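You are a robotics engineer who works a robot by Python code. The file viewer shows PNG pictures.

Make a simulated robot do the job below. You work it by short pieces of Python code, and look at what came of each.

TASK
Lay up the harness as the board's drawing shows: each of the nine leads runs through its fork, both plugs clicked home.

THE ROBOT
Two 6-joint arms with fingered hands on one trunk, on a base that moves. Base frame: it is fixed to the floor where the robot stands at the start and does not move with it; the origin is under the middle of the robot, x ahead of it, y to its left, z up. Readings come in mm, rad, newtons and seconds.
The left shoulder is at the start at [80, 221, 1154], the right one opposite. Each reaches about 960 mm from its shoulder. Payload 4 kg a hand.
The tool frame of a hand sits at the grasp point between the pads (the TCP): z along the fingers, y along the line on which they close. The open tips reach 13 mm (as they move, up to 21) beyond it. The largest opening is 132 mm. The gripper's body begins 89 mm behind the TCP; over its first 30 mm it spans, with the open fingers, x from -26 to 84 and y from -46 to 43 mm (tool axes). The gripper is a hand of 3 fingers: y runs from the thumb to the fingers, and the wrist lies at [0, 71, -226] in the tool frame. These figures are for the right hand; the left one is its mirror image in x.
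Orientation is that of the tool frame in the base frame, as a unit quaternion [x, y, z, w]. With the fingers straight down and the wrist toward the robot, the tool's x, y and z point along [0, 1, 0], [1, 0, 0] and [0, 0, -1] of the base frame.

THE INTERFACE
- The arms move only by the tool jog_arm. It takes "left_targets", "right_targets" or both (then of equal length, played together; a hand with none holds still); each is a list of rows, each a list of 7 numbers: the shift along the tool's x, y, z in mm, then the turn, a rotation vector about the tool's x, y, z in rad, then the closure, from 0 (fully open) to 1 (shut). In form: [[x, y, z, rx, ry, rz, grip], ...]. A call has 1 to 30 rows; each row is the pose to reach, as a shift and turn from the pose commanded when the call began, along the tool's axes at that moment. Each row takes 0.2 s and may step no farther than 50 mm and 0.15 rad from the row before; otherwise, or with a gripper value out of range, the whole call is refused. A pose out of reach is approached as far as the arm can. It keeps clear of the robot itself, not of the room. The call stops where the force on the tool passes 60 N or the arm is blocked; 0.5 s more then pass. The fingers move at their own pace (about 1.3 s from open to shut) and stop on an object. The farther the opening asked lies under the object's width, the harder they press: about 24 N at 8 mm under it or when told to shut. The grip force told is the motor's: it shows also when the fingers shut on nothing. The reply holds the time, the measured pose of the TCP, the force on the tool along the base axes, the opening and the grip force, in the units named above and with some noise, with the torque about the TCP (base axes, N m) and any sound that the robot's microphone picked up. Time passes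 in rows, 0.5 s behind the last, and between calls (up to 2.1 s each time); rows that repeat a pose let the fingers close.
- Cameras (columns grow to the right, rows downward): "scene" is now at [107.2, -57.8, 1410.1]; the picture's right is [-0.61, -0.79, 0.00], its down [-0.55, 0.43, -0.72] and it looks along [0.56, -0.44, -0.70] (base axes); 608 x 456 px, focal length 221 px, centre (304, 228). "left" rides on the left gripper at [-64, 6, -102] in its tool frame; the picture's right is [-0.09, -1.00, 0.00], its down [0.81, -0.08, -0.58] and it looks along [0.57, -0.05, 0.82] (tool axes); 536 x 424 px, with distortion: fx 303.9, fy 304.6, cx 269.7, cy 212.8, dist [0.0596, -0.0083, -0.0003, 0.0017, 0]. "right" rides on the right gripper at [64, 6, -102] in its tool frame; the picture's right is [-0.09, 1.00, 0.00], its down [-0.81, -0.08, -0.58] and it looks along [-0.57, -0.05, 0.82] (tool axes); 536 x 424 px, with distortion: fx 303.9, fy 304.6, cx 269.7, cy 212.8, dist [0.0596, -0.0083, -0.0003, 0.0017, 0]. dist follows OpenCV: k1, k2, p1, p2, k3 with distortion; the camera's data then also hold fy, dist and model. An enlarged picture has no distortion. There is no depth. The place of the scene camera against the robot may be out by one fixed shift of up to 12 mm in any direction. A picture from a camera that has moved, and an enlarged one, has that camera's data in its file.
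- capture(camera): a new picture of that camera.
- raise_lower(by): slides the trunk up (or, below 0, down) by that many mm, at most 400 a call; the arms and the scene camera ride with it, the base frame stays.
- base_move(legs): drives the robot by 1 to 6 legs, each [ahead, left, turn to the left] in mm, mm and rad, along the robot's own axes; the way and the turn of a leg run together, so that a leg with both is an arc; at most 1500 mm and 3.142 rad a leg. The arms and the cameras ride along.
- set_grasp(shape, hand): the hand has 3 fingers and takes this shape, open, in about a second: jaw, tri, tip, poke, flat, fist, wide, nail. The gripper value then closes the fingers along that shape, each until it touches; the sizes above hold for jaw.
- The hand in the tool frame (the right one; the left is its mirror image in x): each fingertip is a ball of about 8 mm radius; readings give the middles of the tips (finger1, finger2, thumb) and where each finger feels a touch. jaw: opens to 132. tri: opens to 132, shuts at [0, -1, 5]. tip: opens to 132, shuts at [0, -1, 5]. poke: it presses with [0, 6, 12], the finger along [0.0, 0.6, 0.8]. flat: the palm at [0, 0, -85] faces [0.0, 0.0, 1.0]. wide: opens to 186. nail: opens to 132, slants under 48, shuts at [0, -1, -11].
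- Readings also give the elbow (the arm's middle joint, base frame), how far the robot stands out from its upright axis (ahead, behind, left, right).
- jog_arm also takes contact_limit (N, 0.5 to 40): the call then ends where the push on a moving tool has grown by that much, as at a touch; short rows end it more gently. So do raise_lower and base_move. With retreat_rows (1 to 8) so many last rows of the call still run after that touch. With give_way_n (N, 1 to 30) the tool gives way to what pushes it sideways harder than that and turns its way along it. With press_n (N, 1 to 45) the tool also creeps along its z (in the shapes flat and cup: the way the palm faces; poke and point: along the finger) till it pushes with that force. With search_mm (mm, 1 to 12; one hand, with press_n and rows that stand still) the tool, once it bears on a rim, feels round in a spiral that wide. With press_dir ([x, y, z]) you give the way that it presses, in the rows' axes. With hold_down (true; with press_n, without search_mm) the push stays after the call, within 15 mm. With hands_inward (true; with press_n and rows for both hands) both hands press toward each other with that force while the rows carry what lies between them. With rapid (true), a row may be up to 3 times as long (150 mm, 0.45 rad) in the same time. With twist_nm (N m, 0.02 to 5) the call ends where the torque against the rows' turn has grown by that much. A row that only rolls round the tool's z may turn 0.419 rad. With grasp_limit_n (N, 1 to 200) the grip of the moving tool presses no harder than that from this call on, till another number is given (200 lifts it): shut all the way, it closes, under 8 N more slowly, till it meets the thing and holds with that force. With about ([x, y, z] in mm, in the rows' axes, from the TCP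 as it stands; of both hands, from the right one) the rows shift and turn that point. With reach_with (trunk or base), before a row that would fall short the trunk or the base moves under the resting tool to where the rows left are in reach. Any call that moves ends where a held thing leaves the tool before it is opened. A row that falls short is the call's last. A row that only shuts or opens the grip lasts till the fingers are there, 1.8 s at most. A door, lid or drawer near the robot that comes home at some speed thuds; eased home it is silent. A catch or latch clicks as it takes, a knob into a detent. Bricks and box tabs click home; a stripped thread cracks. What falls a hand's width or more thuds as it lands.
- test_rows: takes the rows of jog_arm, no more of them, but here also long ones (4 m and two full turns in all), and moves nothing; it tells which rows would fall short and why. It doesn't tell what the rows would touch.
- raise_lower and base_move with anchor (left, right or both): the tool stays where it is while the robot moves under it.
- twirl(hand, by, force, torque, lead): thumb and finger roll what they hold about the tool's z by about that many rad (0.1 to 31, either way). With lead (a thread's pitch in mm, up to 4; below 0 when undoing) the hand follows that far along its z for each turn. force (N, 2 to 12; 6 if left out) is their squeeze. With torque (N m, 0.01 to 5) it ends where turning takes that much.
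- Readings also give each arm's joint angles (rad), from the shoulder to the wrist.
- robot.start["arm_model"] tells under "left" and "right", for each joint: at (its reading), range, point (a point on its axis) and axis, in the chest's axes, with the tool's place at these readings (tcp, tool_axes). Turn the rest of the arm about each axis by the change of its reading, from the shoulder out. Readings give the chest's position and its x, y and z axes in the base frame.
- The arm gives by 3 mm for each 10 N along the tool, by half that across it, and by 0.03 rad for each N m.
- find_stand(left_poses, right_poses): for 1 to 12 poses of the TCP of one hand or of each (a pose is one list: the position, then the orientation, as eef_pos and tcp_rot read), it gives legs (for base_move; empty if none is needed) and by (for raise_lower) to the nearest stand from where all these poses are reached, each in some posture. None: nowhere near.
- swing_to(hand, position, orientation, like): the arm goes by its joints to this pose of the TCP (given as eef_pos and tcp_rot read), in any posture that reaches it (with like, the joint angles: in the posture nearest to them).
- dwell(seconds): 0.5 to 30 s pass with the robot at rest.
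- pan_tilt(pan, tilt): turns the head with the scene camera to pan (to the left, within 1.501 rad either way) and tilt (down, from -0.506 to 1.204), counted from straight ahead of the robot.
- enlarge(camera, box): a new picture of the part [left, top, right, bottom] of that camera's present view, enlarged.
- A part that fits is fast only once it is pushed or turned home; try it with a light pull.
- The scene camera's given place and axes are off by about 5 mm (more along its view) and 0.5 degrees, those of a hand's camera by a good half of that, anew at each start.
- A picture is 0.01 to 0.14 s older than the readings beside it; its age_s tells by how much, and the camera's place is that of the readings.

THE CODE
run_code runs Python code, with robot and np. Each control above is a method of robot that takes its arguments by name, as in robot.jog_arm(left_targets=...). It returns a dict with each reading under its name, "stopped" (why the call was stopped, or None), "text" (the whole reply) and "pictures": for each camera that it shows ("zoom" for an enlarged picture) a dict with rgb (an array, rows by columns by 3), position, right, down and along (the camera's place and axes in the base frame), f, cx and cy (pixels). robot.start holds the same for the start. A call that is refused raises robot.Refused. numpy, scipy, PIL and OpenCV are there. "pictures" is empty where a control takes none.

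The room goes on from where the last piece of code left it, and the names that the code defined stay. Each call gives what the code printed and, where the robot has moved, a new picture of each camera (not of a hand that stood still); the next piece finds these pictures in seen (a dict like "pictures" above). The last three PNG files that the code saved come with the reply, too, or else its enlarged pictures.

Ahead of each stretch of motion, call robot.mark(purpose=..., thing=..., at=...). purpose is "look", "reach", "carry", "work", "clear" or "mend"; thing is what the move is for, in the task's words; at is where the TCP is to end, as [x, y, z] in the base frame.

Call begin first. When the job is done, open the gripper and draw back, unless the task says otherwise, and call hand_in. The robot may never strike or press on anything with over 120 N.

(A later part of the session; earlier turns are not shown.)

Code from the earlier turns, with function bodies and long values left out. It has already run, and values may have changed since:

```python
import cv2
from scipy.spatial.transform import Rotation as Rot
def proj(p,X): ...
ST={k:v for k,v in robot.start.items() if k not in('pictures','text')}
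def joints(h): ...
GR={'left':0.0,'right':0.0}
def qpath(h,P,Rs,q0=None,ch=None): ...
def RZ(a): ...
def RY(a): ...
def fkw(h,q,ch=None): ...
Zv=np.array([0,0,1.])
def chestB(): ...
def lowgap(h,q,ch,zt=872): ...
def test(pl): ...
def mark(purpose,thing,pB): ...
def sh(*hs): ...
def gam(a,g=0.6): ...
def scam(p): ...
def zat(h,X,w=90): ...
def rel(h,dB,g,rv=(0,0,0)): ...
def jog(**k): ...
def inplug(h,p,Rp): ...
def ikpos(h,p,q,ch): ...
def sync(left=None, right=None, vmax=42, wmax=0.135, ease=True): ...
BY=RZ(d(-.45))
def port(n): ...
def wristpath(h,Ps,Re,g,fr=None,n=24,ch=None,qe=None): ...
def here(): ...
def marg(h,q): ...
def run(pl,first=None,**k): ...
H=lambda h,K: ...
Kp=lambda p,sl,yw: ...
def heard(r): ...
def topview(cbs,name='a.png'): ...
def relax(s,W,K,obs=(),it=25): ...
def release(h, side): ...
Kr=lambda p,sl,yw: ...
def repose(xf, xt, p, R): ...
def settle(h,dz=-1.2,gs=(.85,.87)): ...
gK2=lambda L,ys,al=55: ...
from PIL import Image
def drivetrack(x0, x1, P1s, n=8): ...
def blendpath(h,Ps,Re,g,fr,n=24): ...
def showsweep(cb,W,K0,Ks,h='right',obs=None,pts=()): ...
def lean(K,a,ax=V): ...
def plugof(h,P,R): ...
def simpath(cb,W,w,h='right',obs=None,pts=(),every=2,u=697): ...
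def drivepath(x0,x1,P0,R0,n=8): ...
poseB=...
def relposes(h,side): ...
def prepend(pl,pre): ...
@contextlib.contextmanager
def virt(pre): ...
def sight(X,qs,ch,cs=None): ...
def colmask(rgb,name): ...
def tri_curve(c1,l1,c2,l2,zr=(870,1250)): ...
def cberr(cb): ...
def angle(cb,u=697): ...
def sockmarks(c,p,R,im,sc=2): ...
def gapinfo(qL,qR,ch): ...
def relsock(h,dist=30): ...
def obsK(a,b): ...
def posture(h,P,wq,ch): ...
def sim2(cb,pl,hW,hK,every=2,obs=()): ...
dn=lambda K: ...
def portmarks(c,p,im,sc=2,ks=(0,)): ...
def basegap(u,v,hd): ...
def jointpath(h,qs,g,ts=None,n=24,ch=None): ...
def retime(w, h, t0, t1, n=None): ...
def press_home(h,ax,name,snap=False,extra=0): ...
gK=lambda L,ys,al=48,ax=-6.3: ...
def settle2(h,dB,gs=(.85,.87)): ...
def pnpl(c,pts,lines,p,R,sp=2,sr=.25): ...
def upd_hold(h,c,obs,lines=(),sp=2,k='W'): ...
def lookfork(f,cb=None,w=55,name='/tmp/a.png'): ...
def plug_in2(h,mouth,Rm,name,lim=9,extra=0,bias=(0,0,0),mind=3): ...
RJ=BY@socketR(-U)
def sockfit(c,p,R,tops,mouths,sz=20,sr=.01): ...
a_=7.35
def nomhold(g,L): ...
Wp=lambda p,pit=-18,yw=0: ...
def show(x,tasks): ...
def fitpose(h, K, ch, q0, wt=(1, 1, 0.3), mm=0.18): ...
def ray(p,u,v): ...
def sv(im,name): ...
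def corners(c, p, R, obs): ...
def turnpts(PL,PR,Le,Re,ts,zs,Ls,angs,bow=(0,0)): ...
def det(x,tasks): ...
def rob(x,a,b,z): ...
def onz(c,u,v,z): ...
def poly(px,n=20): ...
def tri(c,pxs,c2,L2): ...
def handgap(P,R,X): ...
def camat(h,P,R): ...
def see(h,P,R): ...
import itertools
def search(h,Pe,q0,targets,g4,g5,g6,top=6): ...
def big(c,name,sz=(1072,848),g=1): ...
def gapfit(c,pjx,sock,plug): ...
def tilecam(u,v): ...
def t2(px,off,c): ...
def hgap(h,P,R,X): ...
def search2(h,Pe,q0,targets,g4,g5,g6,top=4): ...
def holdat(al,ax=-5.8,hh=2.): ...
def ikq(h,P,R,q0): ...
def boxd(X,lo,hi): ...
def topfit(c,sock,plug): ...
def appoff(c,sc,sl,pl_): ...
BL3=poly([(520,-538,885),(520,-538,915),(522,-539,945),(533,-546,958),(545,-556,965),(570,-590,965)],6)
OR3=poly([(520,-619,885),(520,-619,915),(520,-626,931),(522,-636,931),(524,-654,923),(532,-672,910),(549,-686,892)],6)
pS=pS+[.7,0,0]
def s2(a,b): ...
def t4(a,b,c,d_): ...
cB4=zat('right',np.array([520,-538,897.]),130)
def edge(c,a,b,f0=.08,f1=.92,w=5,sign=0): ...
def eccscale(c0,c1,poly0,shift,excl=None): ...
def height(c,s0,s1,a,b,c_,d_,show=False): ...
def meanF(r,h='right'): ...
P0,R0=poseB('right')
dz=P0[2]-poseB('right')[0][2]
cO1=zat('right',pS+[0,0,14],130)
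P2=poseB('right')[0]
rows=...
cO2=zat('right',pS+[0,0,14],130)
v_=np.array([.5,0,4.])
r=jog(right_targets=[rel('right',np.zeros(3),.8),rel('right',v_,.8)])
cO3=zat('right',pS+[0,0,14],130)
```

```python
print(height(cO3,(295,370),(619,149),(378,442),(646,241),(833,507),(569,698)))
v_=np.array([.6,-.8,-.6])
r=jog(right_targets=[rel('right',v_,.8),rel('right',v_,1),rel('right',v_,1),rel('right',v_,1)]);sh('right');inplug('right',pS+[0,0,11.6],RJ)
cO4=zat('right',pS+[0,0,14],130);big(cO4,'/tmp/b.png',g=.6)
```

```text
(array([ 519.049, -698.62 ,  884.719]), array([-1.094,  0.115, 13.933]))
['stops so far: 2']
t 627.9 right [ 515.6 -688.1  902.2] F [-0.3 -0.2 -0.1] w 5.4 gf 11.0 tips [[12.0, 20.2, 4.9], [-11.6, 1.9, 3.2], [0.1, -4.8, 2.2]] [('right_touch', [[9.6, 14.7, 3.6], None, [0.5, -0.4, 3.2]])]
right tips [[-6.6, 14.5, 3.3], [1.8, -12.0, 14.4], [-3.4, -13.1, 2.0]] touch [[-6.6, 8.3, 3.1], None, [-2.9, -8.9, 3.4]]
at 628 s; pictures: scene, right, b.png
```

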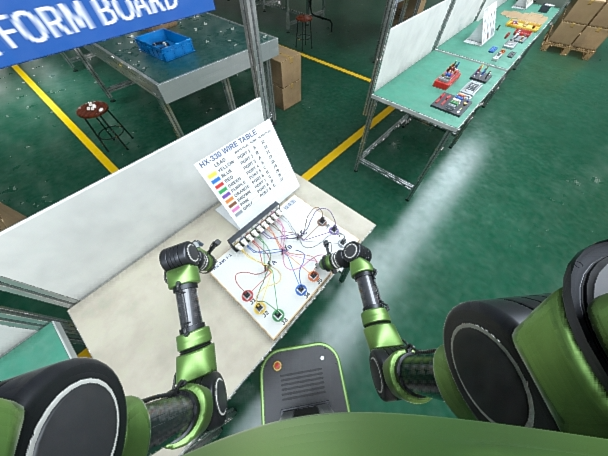

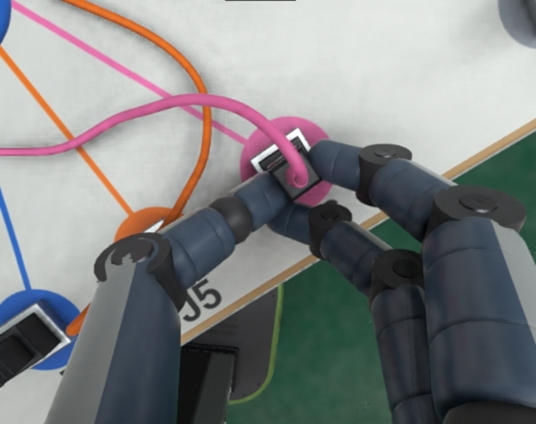

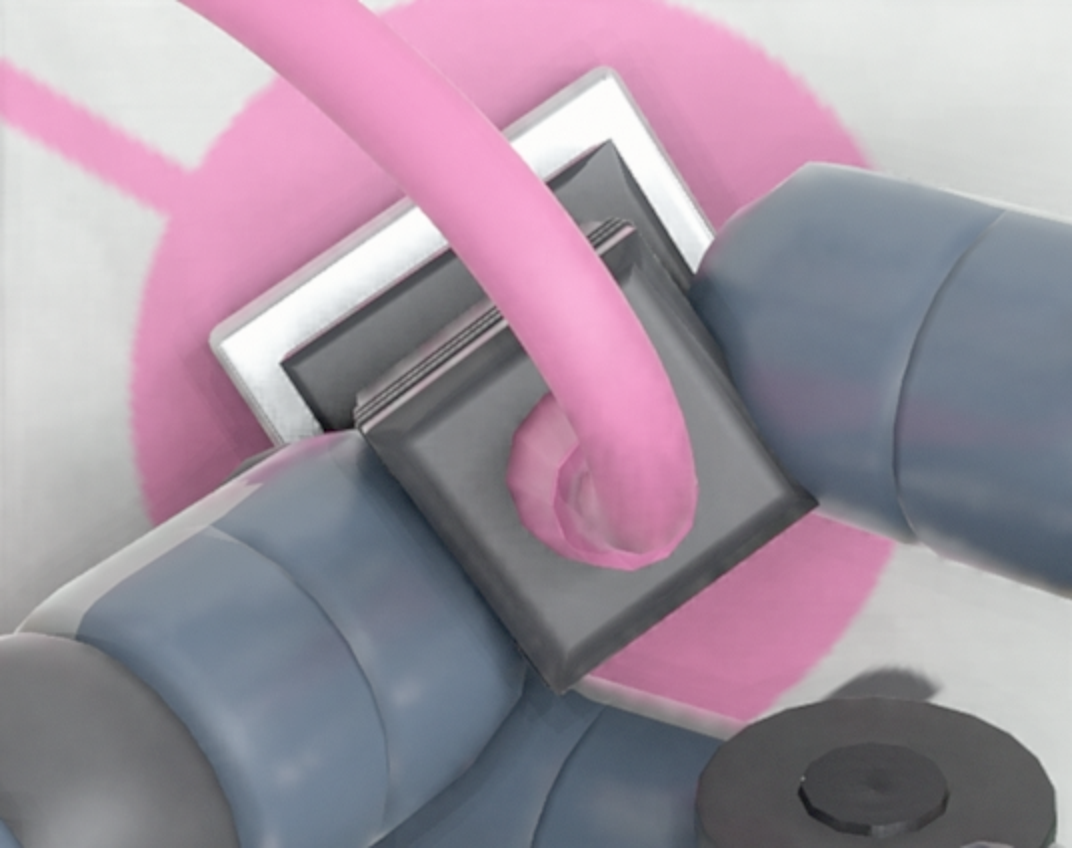

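```python
print(height(cO4,(280,362),(611,139),(364,435),(636,230),(820,504),(561,696)))
P3,R3=poseB('right');mark('work',"pink lead's black plug in J6, light pull",P3+[0,0,1])
r=jog(right_targets=[[0,0,0,0,0,0,1]]*6,press_n=5,press_dir=list(map(float,R3.T@Zv)));sh('right');print((poseB('right')[0]-P3).round(1),heard(r),meanF(r))
cO5=zat('right',pS+[0,0,14],130);big(cO5,'/tmp/a.png',g=.6)
```

```text
(array([ 519.166, -698.343,  884.386]), array([-0.553, -0.029, 14.389]))
['stops so far: 2']
t 629.5 right [ 516.2 -688.7  903.7] F [ 1.2  2.  -5.1] w 4.5 gf 23.7 tips [[12.0, 20.2, 4.9], [-11.5, -0.2, 2.2], [0.0, -4.0, 1.4]] [('right_touch', [[8.3, 15.0, 4.2], None, [-0.7, 0.1, 2.9]])]
[ 0.6 -0.6  1.5] [] ['right_mean force: [0.49, 0.07, -4.75]']
at 629 s; pictures: scene, a.png
```

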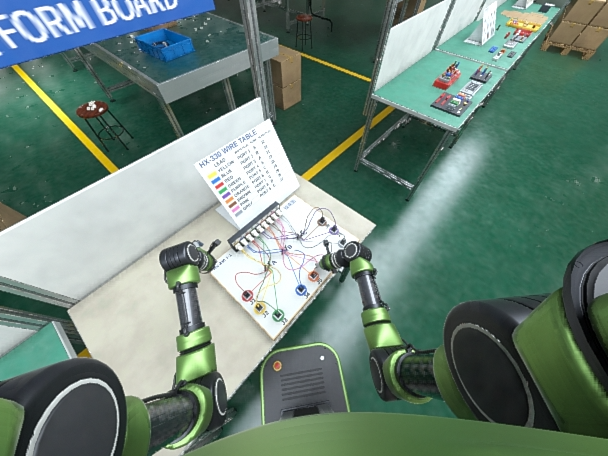

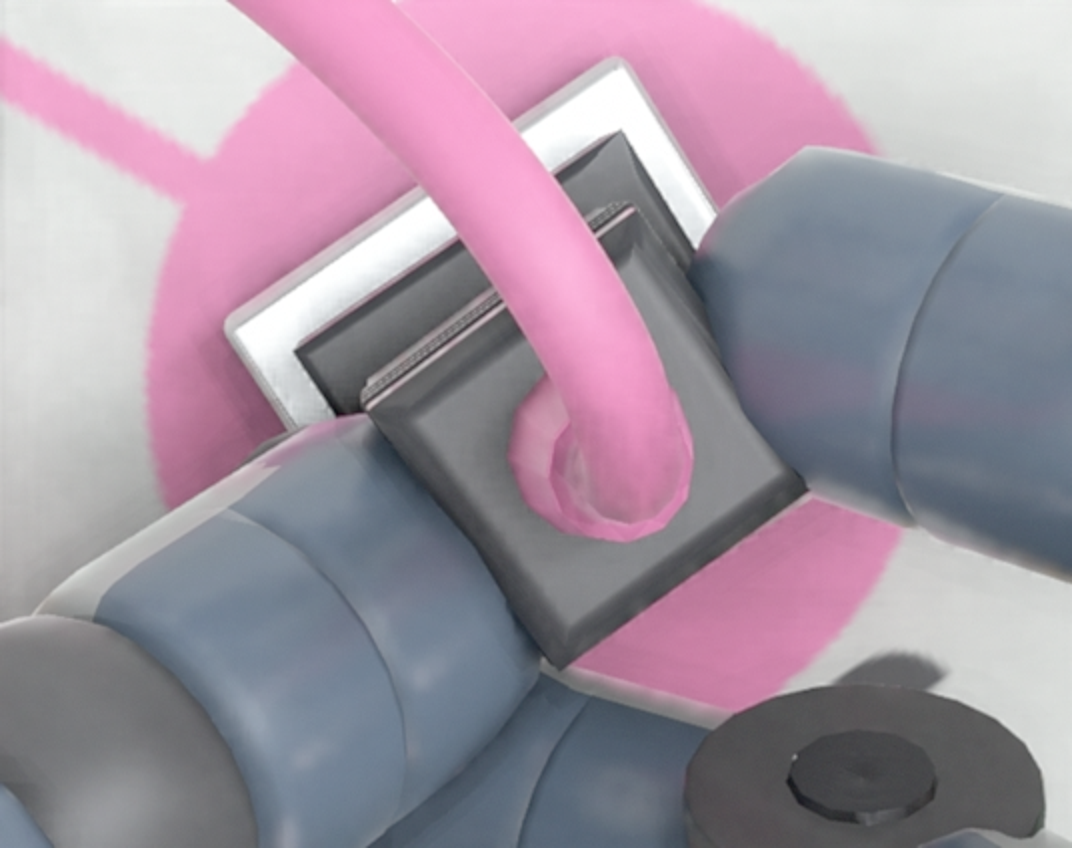

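```python
print(height(cO5,(294,349),(621,130),(367,411),(637,210),(809,487),(560,672)))
```

```text
(array([ 519.39 , -698.949,  884.461]), array([ 0.129,  0.039, 14.998]))
at 629 s; pictures: none, as the robot has not moved
```

```python
ch=chestB();qN=joints('right');print(qN)
TG=[np.array(x,float) for x in([521,-699,890],[520,-836,890],[596,-864,890],[671,-864,890])]
for Pe in([430,-680,1000],[420,-640,1000],[420,-720,1000]):
    print(Pe);search2('right',Pe,qN,TG,np.arange(-1.5,.6,.3),np.arange(-.3,1.1,.3),np.arange(-1.2,1.3,.3),top=3)
```

```text
[ 0.058 -0.119  1.587  0.756 -1.361  1.038]
[430, -680, 1000]
[420, -640, 1000]
[420, -720, 1000]
at 629 s; pictures: none, as the robot has not moved
```

```python
FM=np.zeros((424,536),np.uint8);cv2.fillPoly(FM,[np.array([(20,424),(30,255),(100,232),(215,162),(248,175),(245,215),(160,320),(170,424)]),np.array([(305,150),(335,128),(430,135),(536,185),(536,424),(405,424),(405,300),(308,230)])],1)
def free(px): 
    return all(18<u<518 and 18<v<406 and not FM[max(0,int(v)-18):int(v)+18,max(0,int(u)-18):int(u)+18].any() for u,v in px)
def search3(h,Pe,q0,targets,g4,g5,g6,top=3):
    out=[]
    for d4,d5,d6 in itertools.product(g4,g5,g6):
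        q=q0.copy();q[3:]+=[d4,d5,d6]
        q=ikpos(h,np.array(Pe,float),q,ch);P,R=fkw(h,q,ch)[:2];c=camat(h,P,R)
        if min((X-c['position'])@c['along'] for X in targets)<50: continue
        px=np.array([proj(c,X) for X in targets])
        if free(px): out.append((round(float(np.sqrt(d4**2+d5**2+.6*d6**2)),2),q.round(2),R[:,2].round(2),c['position'].round(0),px.round(0).tolist(),round(float(marg(h,q)),2)))
    out.sort(key=lambda x:x[0])
    for o in out[:top]: print(o)
for Pe in([430,-680,990],[420,-620,990],[420,-740,990]):
    print(Pe);search3('right',Pe,qN,TG,np.arange(-1.2,.7,.3),np.arange(-.3,1.1,.3),np.arange(-1.2,1.3,.3))
```

```text
[430, -680, 990]
(0.92, array([ 0.12, -0.62,  1.94,  0.76, -0.76,  0.14]), array([ 0.62, -0.7 , -0.36]), array([ 408., -596., 1073.]), [[157.0, 143.0], [284.0, 130.0], [269.0, 71.0], [238.0, 19.0]], 0.0)
(0.97, array([ 0.  , -0.58,  2.04,  0.16, -1.06,  0.14]), array([ 0.65, -0.6 , -0.46]), array([ 411., -580., 1053.]), [[176.0, 64.0], [281.0, 138.0], [300.0, 82.0], [307.0, 21.0]], 0.15)
(0.97, array([ 0.05, -0.62,  1.96,  0.46, -0.76,  0.14]), array([ 0.65, -0.68, -0.33]), array([ 409., -583., 1057.]), [[145.0, 112.0], [268.0, 141.0], [267.0, 82.0], [251.0, 24.0]], 0.09)
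[420, -620, 990]
(1.11, array([-0.43, -0.71,  2.02, -0.14, -0.76,  0.74]), array([ 0.67, -0.66, -0.34]), array([ 399., -515., 1043.]), [[209.0, 100.0], [282.0, 149.0], [290.0, 99.0], [289.0, 47.0]], 0.44)
(1.15, array([ 0.36, -0.69,  1.85,  1.36, -1.06, -0.16]), array([ 0.74, -0.57, -0.35]), array([ 366., -569., 1085.]), [[270.0, 151.0], [374.0, 103.0], [344.0, 62.0], [304.0, 35.0]], -0.34)
(1.18, array([-0.29, -0.73,  1.93,  0.16, -0.46,  0.44]), array([ 0.73, -0.65, -0.22]), array([ 387., -516., 1041.]), [[197.0, 132.0], [276.0, 169.0], [274.0, 123.0], [264.0, 76.0]], 0.42)
[420, -740, 990]
(0.97, array([ 0.31, -0.54,  1.85,  1.06, -0.76,  0.14]), array([ 0.51, -0.78, -0.36]), array([ 398., -666., 1082.]), [[73.0, 214.0], [224.0, 130.0], [189.0, 71.0], [139.0, 29.0]], -0.17)
(0.97, array([ 0.49, -0.45,  1.9 ,  1.36, -0.76,  1.64]), array([ 0.54, -0.24, -0.81]), array([ 337., -772., 1070.]), [[279.0, 196.0], [206.0, 34.0], [144.0, 45.0], [116.0, 78.0]], -0.23)
(0.98, array([ 0.62, -0.42,  1.79,  1.06, -1.36, -0.16]), array([ 0.75, -0.55, -0.37]), array([ 374., -679., 1083.]), [[119.0, 178.0], [277.0, 143.0], [264.0, 85.0], [233.0, 42.0]], -0.17)
at 629 s; pictures: none, as the robot has not moved
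```

```python
P0,R0=poseB('right')
pre={'right':[(P0+[0,0,-4],R0,1),(P0+[0,0,-8],R0,1),(P0+[0,0,-8],R0,1),(P0+[0,0,-4],R0,1),(P0+[0,0,-3.5],R0,.74),(P0+[-3,-.5,3],R0,.74),(P0+[-16,2,16],R0,.74)]}
with virt(pre):
    Pv=poseB('right')[0]
    wr=wristpath('right',[[468,-680,942],[440,-655,968],[420,-620,990]],None,.74,fr=[.12,.55,1],n=24,qe=[-.14,-.76,.74])
    pl=sync(None,wr,vmax=32,wmax=.1)
pl=prepend(pl,pre);test(pl)
print([round(hgap('right',P,R,np.r_[OR3,BL3])) for P,R in zip(*pl['right'][:2])])
mark('clear',"pink lead's black plug in J6",pl['right'][0][-1])
r=run(pl);sh('right');print(heard(r))
ims=[]
for X,w in (([521,-699,895],60),([520,-836,895],44),([596,-864,895],40),([671,-864,895],36),([521,-619,895],70),([520,-538,895],80)):
    c=zat('right',np.array(X,float),w);ims.append(np.array(Image.fromarray(gam(c['rgb'],.55)).resize((608,481),Image.BICUBIC)))
Image.fromarray(np.concatenate([np.concatenate(ims[i:i+3],1) for i in(0,3)],0)).save('/tmp/a.png')
```

```text
right rows 16 ikerr 0.000 marg 0.18 dq 0.13 low 122 qend [-0.43 -0.71  2.02 -0.14 -0.76  0.74]
armgap 292 at 15
every row is in reach
[-2, -4, -4, -2, -2, 4, 18, 26, 44, 53, 58, 63, 68, 72, 77, 80, 84, 88, 91, 95, 98, 101, 103]
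['stops so far: 2']
t 635.9 right [ 419.3 -619.2  991.3] F [ 1.1 -0.1  0.1] w 34.4 gf 0.0 tips [[11.8, 24.6, 4.4], [-11.6, 24.9, 4.5], [0.4, -26.2, 4.2]] []
[]
at 636 s; pictures: scene, right, a.png
```

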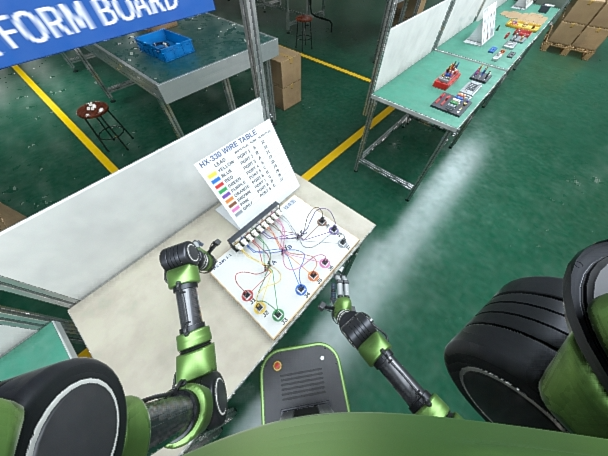

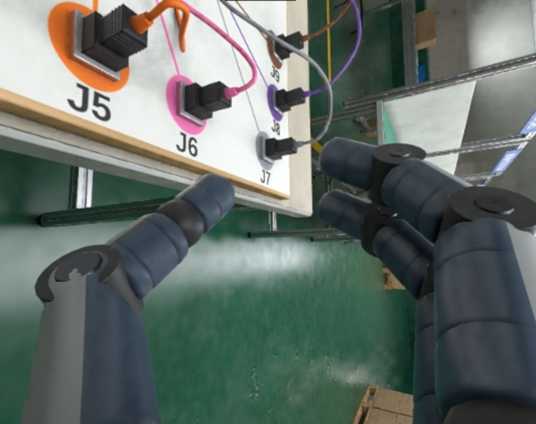

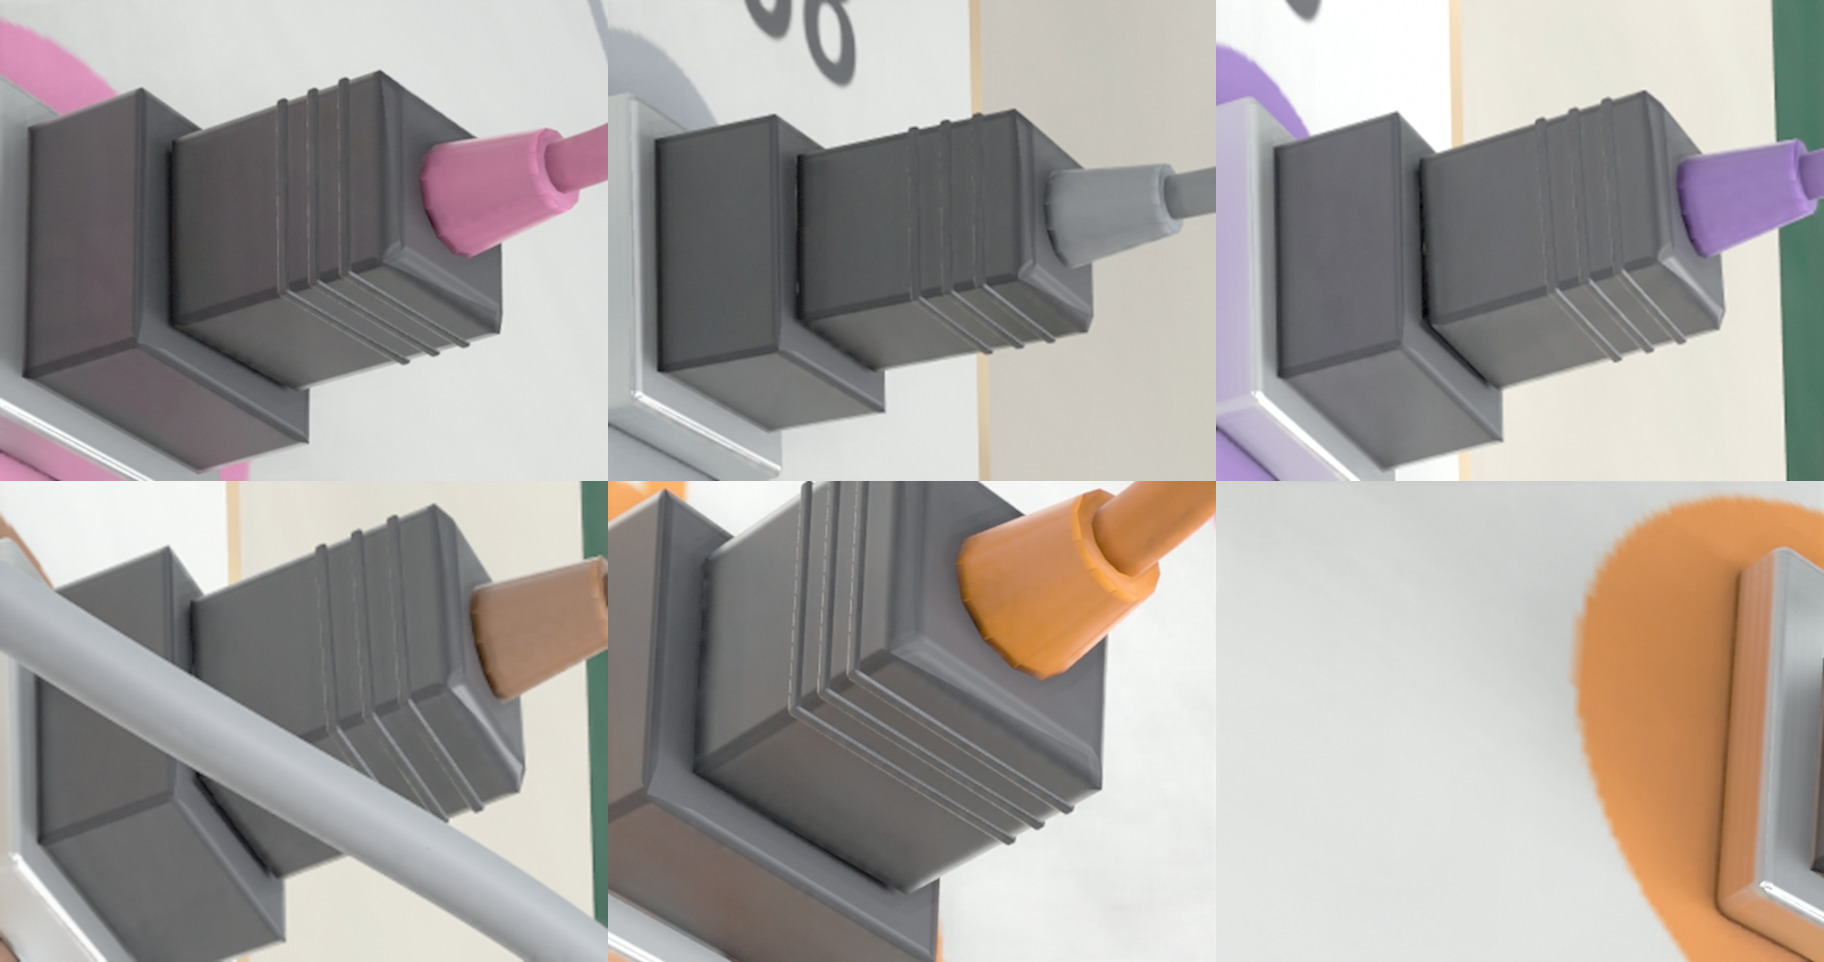

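```python
cPu=zat('right',np.array([596,-864,895.]),40);big(cPu,'/tmp/a.png',g=.55)
cPk=zat('right',np.array([521,-699,895.]),64);big(cPk,'/tmp/b.png',g=.55)
Image.fromarray(gam(cB4['rgb'],.5)[20:320,0:200]).resize((800,1200),Image.BICUBIC).save('/tmp/c.png')
```

```text
at 636 s; pictures: a.png, b.png, c.png
```

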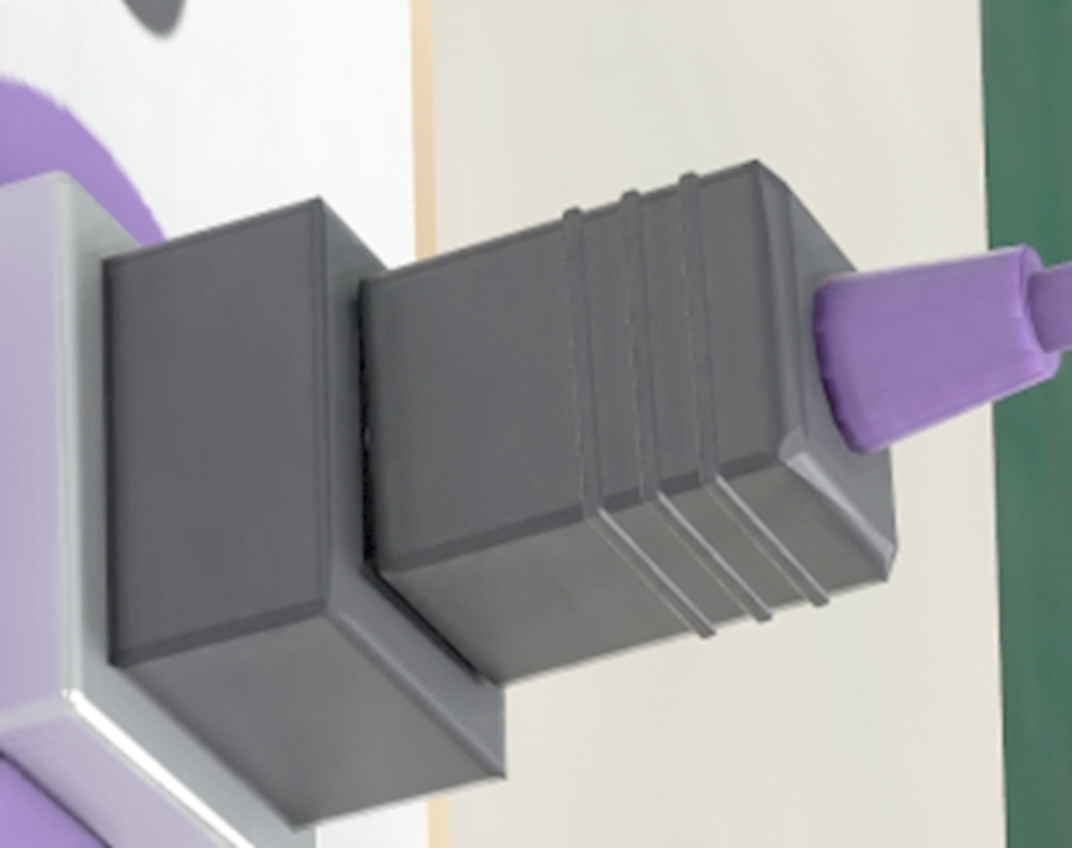

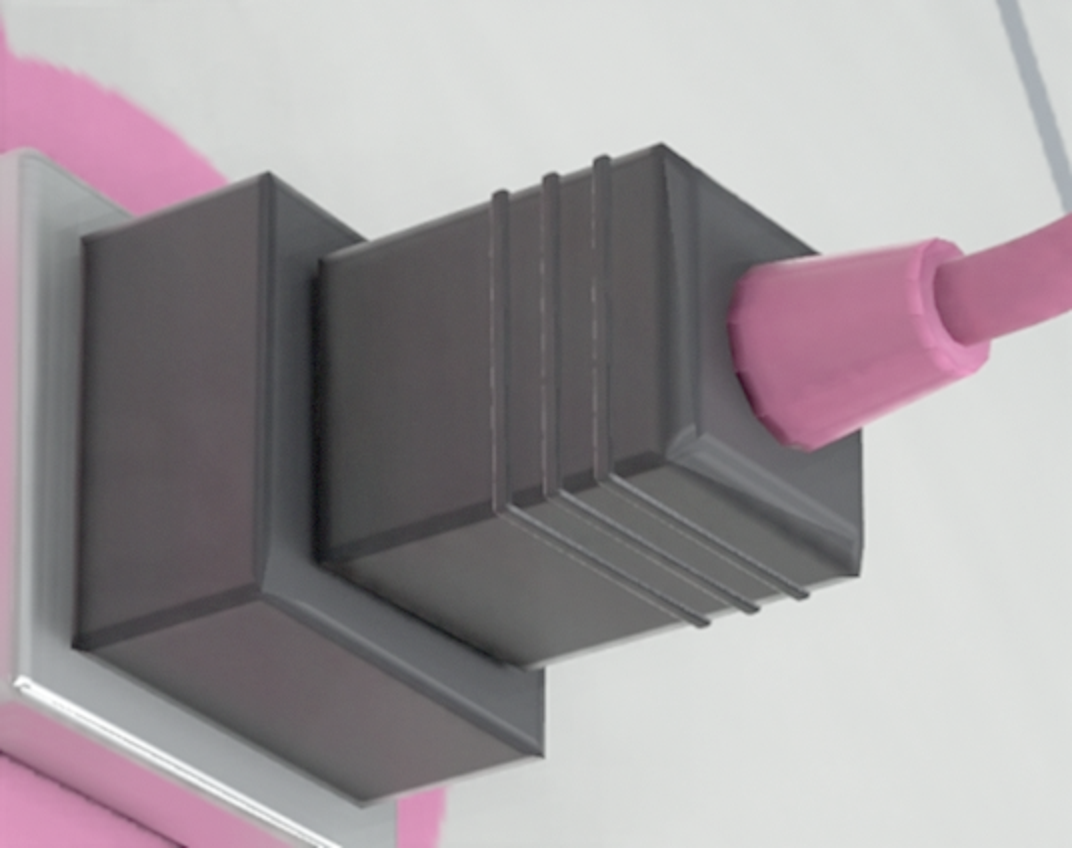

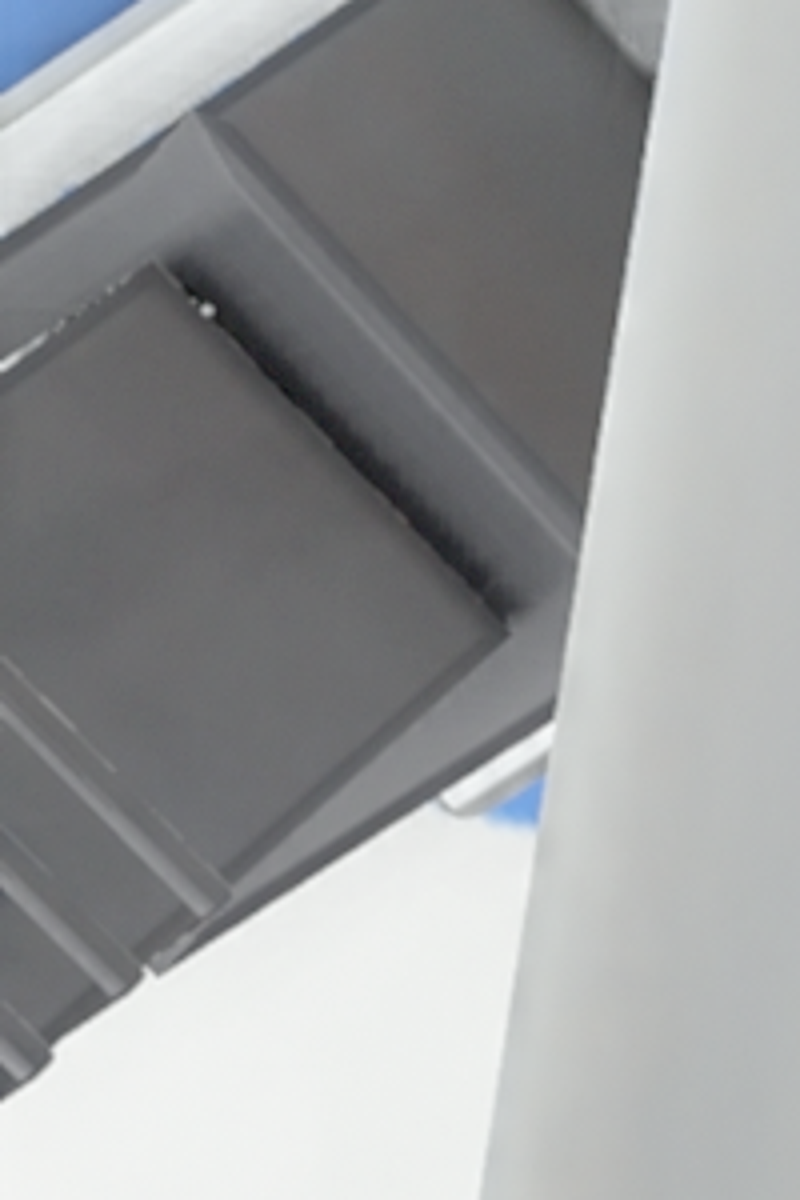

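```python
def gapfit2(c,pjx,sock,slines,plug,plines=()):
    ps,Rs=pnpl(c,sock,slines,pjx,RJ,sp=(6,6,.5),sr=.004)
    pp,RR=pnpl(c,plug,plines,ps+[0,0,11.5],Rs,sp=(.4,.4,4),sr=.05)
    print(ps.round(1),(pp-ps).round(2),np.degrees(Rot.from_matrix(Rs.T@RR).as_rotvec()).round(1))
print('purple');gapfit2(cPu,np.array([596,-864,885.5]),[((0,-10.5,10.5),(327,610)),((0,10.5,10.5),(506,778)),((0,-10.5,-10.5),(319,197))],[],
 [((11,-a_,a_),(378,574)),((11,-a_,-a_),(362,281)),((11,a_,a_),(503,686)),((-9.6,-a_,-a_),(757,160)),((-9.6,a_,a_),(889,580)),((-9.6,-a_,a_),(780,461))])
print('pink');gapfit2(cPk,np.array([521,-699,885.5]),[((0,-10.5,10.5),(260,592)),((0,10.5,10.5),(545,757)),((0,-10.5,-10.5),(268,171))],[],
 [((11,-a_,a_),(321,564)),((11,-a_,-a_),(320,260)),((11,a_,a_),(522,671)),((-9.6,-a_,-a_),(661,143)),((-9.6,a_,a_),(861,574)),((-9.6,-a_,a_),(664,461))])
T2=lambda x,y:(x/2,y/2+40)
print('blue');gapfit2(cB4,np.array([520,-538,885.5]),[((0,10.5,-10.5),T2(197,108)),((0,-10.5,10.5),T2(156,975))],[((0,10.5,-10.5),(0,10.5,10.5),[T2(580,540)]),((0,-10.5,10.5),(0,10.5,10.5),[T2(555,718)]),((0,-10.5,-10.5),(0,10.5,-10.5),[T2(0,238)])],
 [((11,a_,-a_),T2(152,260)),((11,a_,a_),T2(513,632))],[((11,a_,a_),(-9.6,a_,a_),[T2(232,892)]),((11,a_,-a_),(-9.6,a_,-a_),[T2(0,374)])])
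```

```text
purple
rms 0.09
rms 0.17
[ 594.9 -867.1  885.7] [ 0.15  0.28 12.32] [-1.9 -1.7 -0.9]
pink
rms 0.07
rms 0.18
[ 520.6 -700.7  885.6] [-0.2   0.23 11.93] [-2.4  0.5  0.9]
blue
rms 0.11
rms 0.17
[ 521.8 -537.5  885.4] [-0.18 -0.24 12.15] [-0.2  1.5  1. ]
at 636 s; pictures: none, as the robot has not moved
```

```python
c0=scam(robot.capture(camera='scene')['pictures']['scene']);print(c0['position'],c0['along'],c0['right'],ST.get('head pan, tilt'),[k for k in ST if 'head' in k])
hd=here()[2]
def headcam(pan,tilt):
    R=RZ(hd+pan)@RY(tilt);return dict(position=c0['position'],along=R[:,0],right=-R[:,1],down=-R[:,2],f=221,cx=304,cy=228,dist=None)
print(proj(headcam(-.152,1.),port(3)),proj(c0,port(3)))
best=[]
for pan in np.arange(-1.4,1.5,.05):
    for tilt in np.arange(-.4,1.2,.05):
        c=headcam(pan,tilt)
        if min((port(k)-c['position'])@c['along'] for k in(1,9))<100: continue
        px=np.array([proj(c,port(k)+[-10,0,0]) for k in(1,3,5,9)])
        if (px[:,0]>20).all() and (px[:,0]<588).all() and (px[:,1]>18).all() and (px[:,1]<438).all():
            best.append((round(float(np.linalg.norm(proj(c,port(3)+[1,0,0])-proj(c,port(3)))*6),2),round(pan,2),round(tilt,2),px.round().tolist()))
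best.sort(reverse=True);print(*best[:6],sep='\n');print(np.linalg.norm(proj(c0,port(3)+[1,0,0])-proj(c0,port(3)))*6)
```

```text
[ 325.227 -331.285 1801.4  ] [ 0.354 -0.406 -0.842] [-0.754 -0.657  0.   ] [-0.152, 1.0] ['robot x, y, heading', 'head pan, tilt']
[249.923 238.805] [249.754 238.537]
(2.38, np.float64(-1.3), np.float64(0.9), [[123.0, 435.0], [124.0, 409.0], [125.0, 387.0], [127.0, 347.0]])
(2.36, np.float64(-1.35), np.float64(0.95), [[128.0, 426.0], [127.0, 403.0], [126.0, 381.0], [125.0, 343.0]])
(2.32, np.float64(-1.4), np.float64(1.0), [[134.0, 418.0], [131.0, 396.0], [128.0, 376.0], [124.0, 339.0]])
(2.26, np.float64(-1.2), np.float64(0.85), [[122.0, 430.0], [126.0, 405.0], [130.0, 382.0], [136.0, 342.0]])
(2.25, np.float64(-1.25), np.float64(0.9), [[126.0, 423.0], [128.0, 398.0], [130.0, 376.0], [133.0, 338.0]])
(2.24, np.float64(-1.3), np.float64(0.95), [[131.0, 415.0], [131.0, 392.0], [131.0, 370.0], [131.0, 333.0]])
1.1213493247440547
at 636 s; pictures: none, as the robot has not moved
```

```python
print(BY)
qL=joints('left');print(qL,poseB('left'))
RW=BY@np.eye(3)
g=H('left',(port(3)+[-11.3,0,0],RW));print(g)
for Pe in([835,-530,1000],[825,-555,990]):
    q,e=ikq('left',np.array(Pe,float),g[1],qL);c=camat('left',np.array(Pe,float),g[1]);print(q.round(2),e,marg('left',q),c['position'],[proj(c,port(k)).round().tolist() for k in range(1,10)])
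```

```text
[[ 1.     0.008  0.   ]
 [-0.008  1.     0.   ]
 [ 0.     0.     1.   ]]
[ 0.185 -0.099  1.932  0.195 -1.602  0.504] (array([ 861.921, -366.557, 1040.3  ]), array([[ 0.056,  0.701,  0.711],
       [ 0.96 ,  0.159, -0.232],
       [-0.275,  0.695, -0.664]]))
(array([ 836.663, -552.034,  906.046]), array([[ 0.982, -0.184,  0.038],
       [-0.172, -0.964, -0.203],
       [ 0.074,  0.193, -0.978]]))
[-0.16  0.48  1.16 -0.45 -1.89 -0.95] 2.2528432674841854e-06 0.11452534772629197 [ 765.083 -504.9   1097.558] [[361.0, 145.0], [313.0, 145.0], [268.0, 144.0], [226.0, 144.0], [187.0, 144.0], [149.0, 143.0], [114.0, 143.0], [80.0, 142.0], [49.0, 142.0]]
[-0.2   0.52  1.06 -0.43 -1.86 -0.89] 3.354628966444236e-06 0.14870004331975517 [ 755.083 -529.9   1087.558] [[400.0, 166.0], [349.0, 165.0], [302.0, 164.0], [257.0, 163.0], [216.0, 162.0], [176.0, 161.0], [139.0, 160.0], [104.0, 159.0], [71.0, 159.0]]
at 636 s; pictures: none, as the robot has not moved
```

```python
Pe=np.array([815,-545,995.]);qe,e=ikq('left',Pe,g[1],qL);c=camat('left',Pe,g[1]);print(qe.round(2),[proj(c,port(k)).round().tolist() for k in range(1,10)])
wl=wristpath('left',[[842,-430,1035],[824,-495,1018],Pe],g[1],GR['left'],fr=[.35,.72,1],n=24,qe=qe)
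pl=sync(wl,None,vmax=35,wmax=.13);test(pl)
RED3=poly([(671,-373,915),(678,-374,960),(700,-382,995),(725,-400,995),(730,-430,950),(712,-480,890)],8)
print([round(hgap('left',P,R,RED3)) for P,R in zip(*pl['left'][:2])])
```

```text
[-0.21  0.47  1.15 -0.44 -1.9  -0.9 ] [[381.0, 175.0], [334.0, 174.0], [289.0, 173.0], [248.0, 171.0], [208.0, 170.0], [171.0, 169.0], [136.0, 168.0], [102.0, 167.0], [71.0, 166.0]]
left rows 17 ikerr 0.000 marg 0.11 dq 0.12 low 200 qend [-0.2   0.48  1.14 -0.44 -1.89 -0.91]
armgap 241 at 13
every row is in reach
[75, 71, 67, 64, 63, 62, 63, 64, 67, 71, 77, 84, 92, 101, 110, 117, 120]
at 636 s; pictures: scene
```

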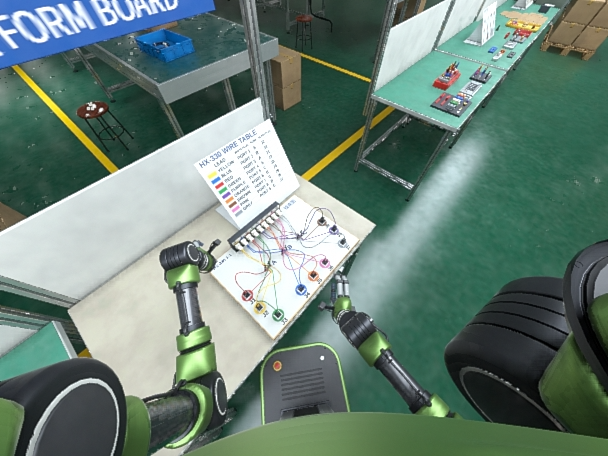

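```python
Pe=np.array([862,-572,995.]);qe,e=ikq('left',Pe,g[1],qL);c=camat('left',Pe,g[1]);print(qe.round(2),e,c['position'],[proj(c,port(k)+[-10,0,0]).round().tolist() for k in range(1,10)])
wl=wristpath('left',[[858,-440,1035],[858,-515,1018],Pe],g[1],GR['left'],fr=[.35,.72,1],n=24,qe=qe)
pl=sync(wl,None,vmax=35,wmax=.13);test(pl)
print(min(lowgap('left',q,ch,935) for q in qpath('left',*pl['left'][:2],ch=ch)[0]))
```

```text
[-0.17  0.66  0.83 -0.43 -1.77 -0.88] 2.8842326652065232e-05 [ 792.083 -546.9   1092.558] [[445.0, 89.0], [385.0, 90.0], [329.0, 92.0], [277.0, 93.0], [228.0, 94.0], [183.0, 95.0], [141.0, 96.0], [101.0, 97.0], [64.0, 98.0]]
left rows 17 ikerr 0.000 marg 0.24 dq 0.16 low 200 qend [-0.17  0.67  0.81 -0.43 -1.76 -0.88]
armgap 253 at 11
every row is in reach
126.51631825044797
at 636 s; pictures: scene
```

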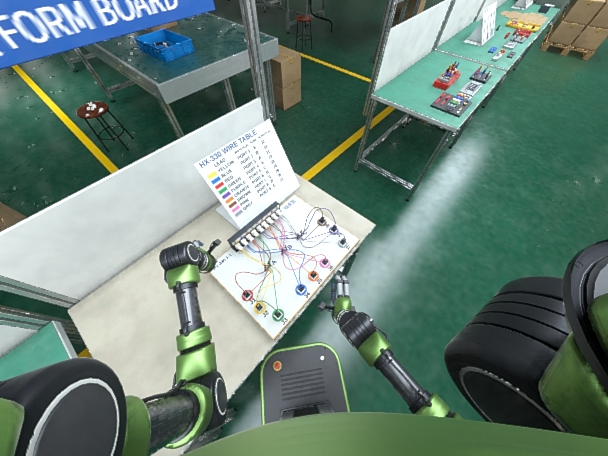

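```python
mark('look',"the white plugs in the header",Pe)
r=run(pl);sh('left')
CW={}
for k in range(1,10): CW[k]=zat('left',port(k)+[-8,0,4],90)
def tile(k,g=1.6):
    a=gam(CW[k]['rgb'],g);return np.array(Image.fromarray(a[::-1,::-1]).resize((608,481),Image.BICUBIC))
Image.fromarray(np.concatenate([np.concatenate([tile(k) for k in ks],1) for ks in((1,2,3),(4,5,6),(7,8,9))],0)).save('/tmp/a.png')
```

```text
['stops so far: 2']
t 640.2 left [ 861.6 -572.5  995.6] F [-0.9 -1.5 -0.2] w 22.4 gf 0.0 tips [[-11.6, 19.9, 5.9], [12.0, 20.3, 5.2], [0.1, -20.8, 4.5]] []
at 640 s; pictures: scene, left, a.png
```

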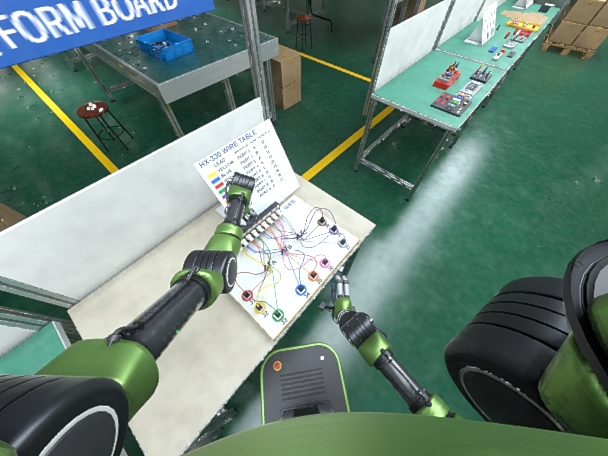

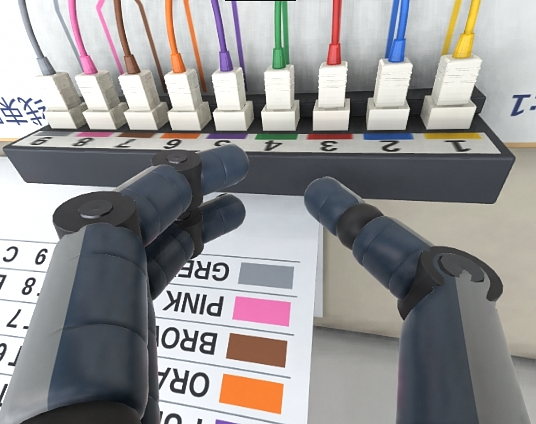

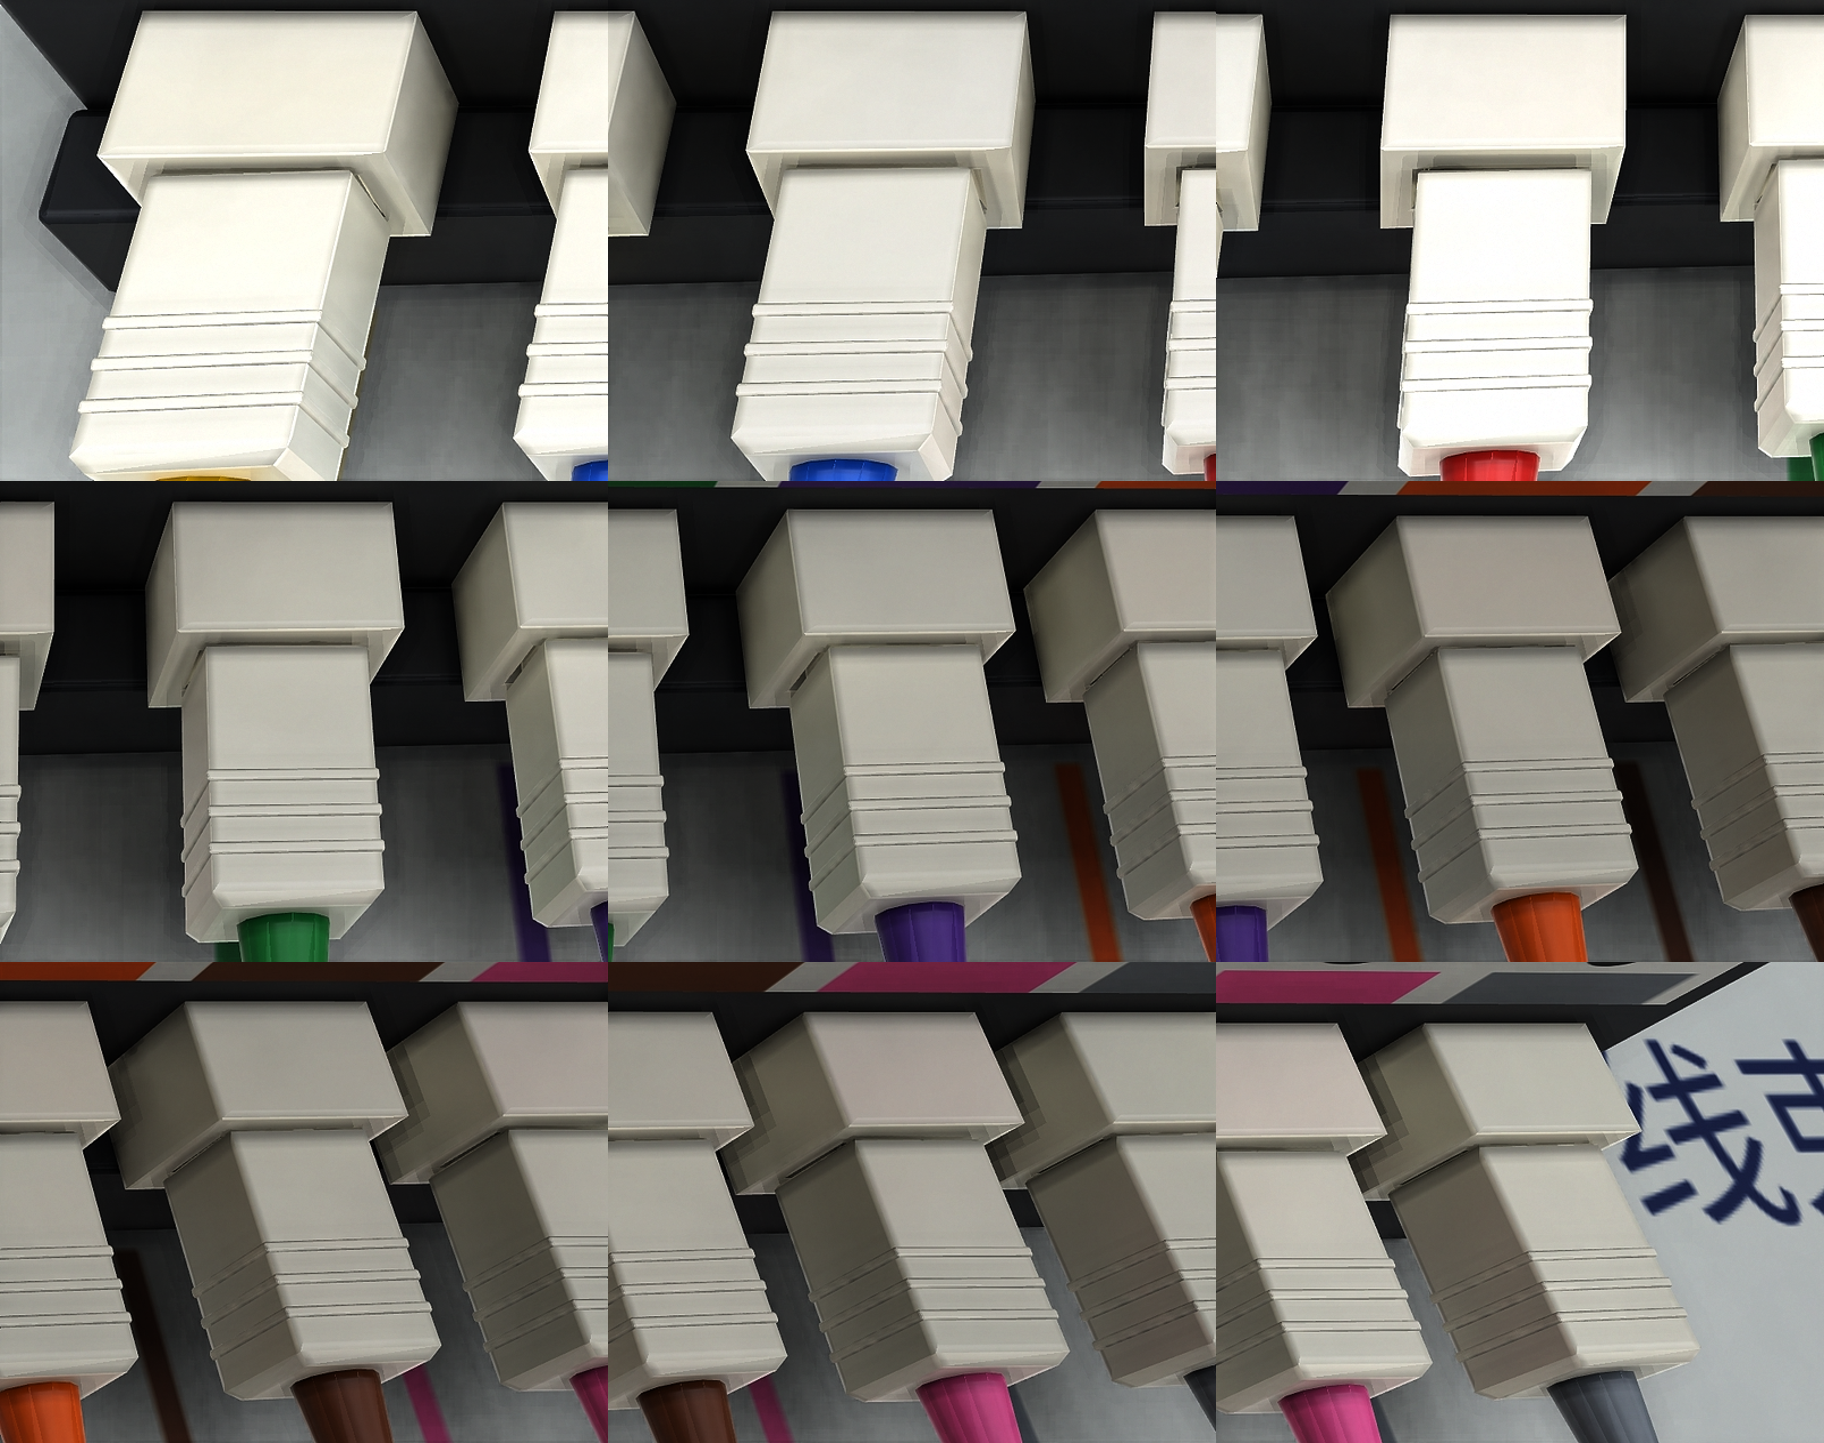

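```python
cH=zat('left',port(3)+[-10,0,4],160)
Image.fromarray(gam(cH['rgb'],2.2)).resize((1608,1272),Image.BICUBIC).save('/tmp/a.png')
c3=zat('left',port(3)+[-10,0,4],90);Image.fromarray(gam(c3['rgb'],3.)).resize((1072,848),Image.BICUBIC).save('/tmp/b.png')
```

```text
at 640 s; pictures: a.png, b.png
```

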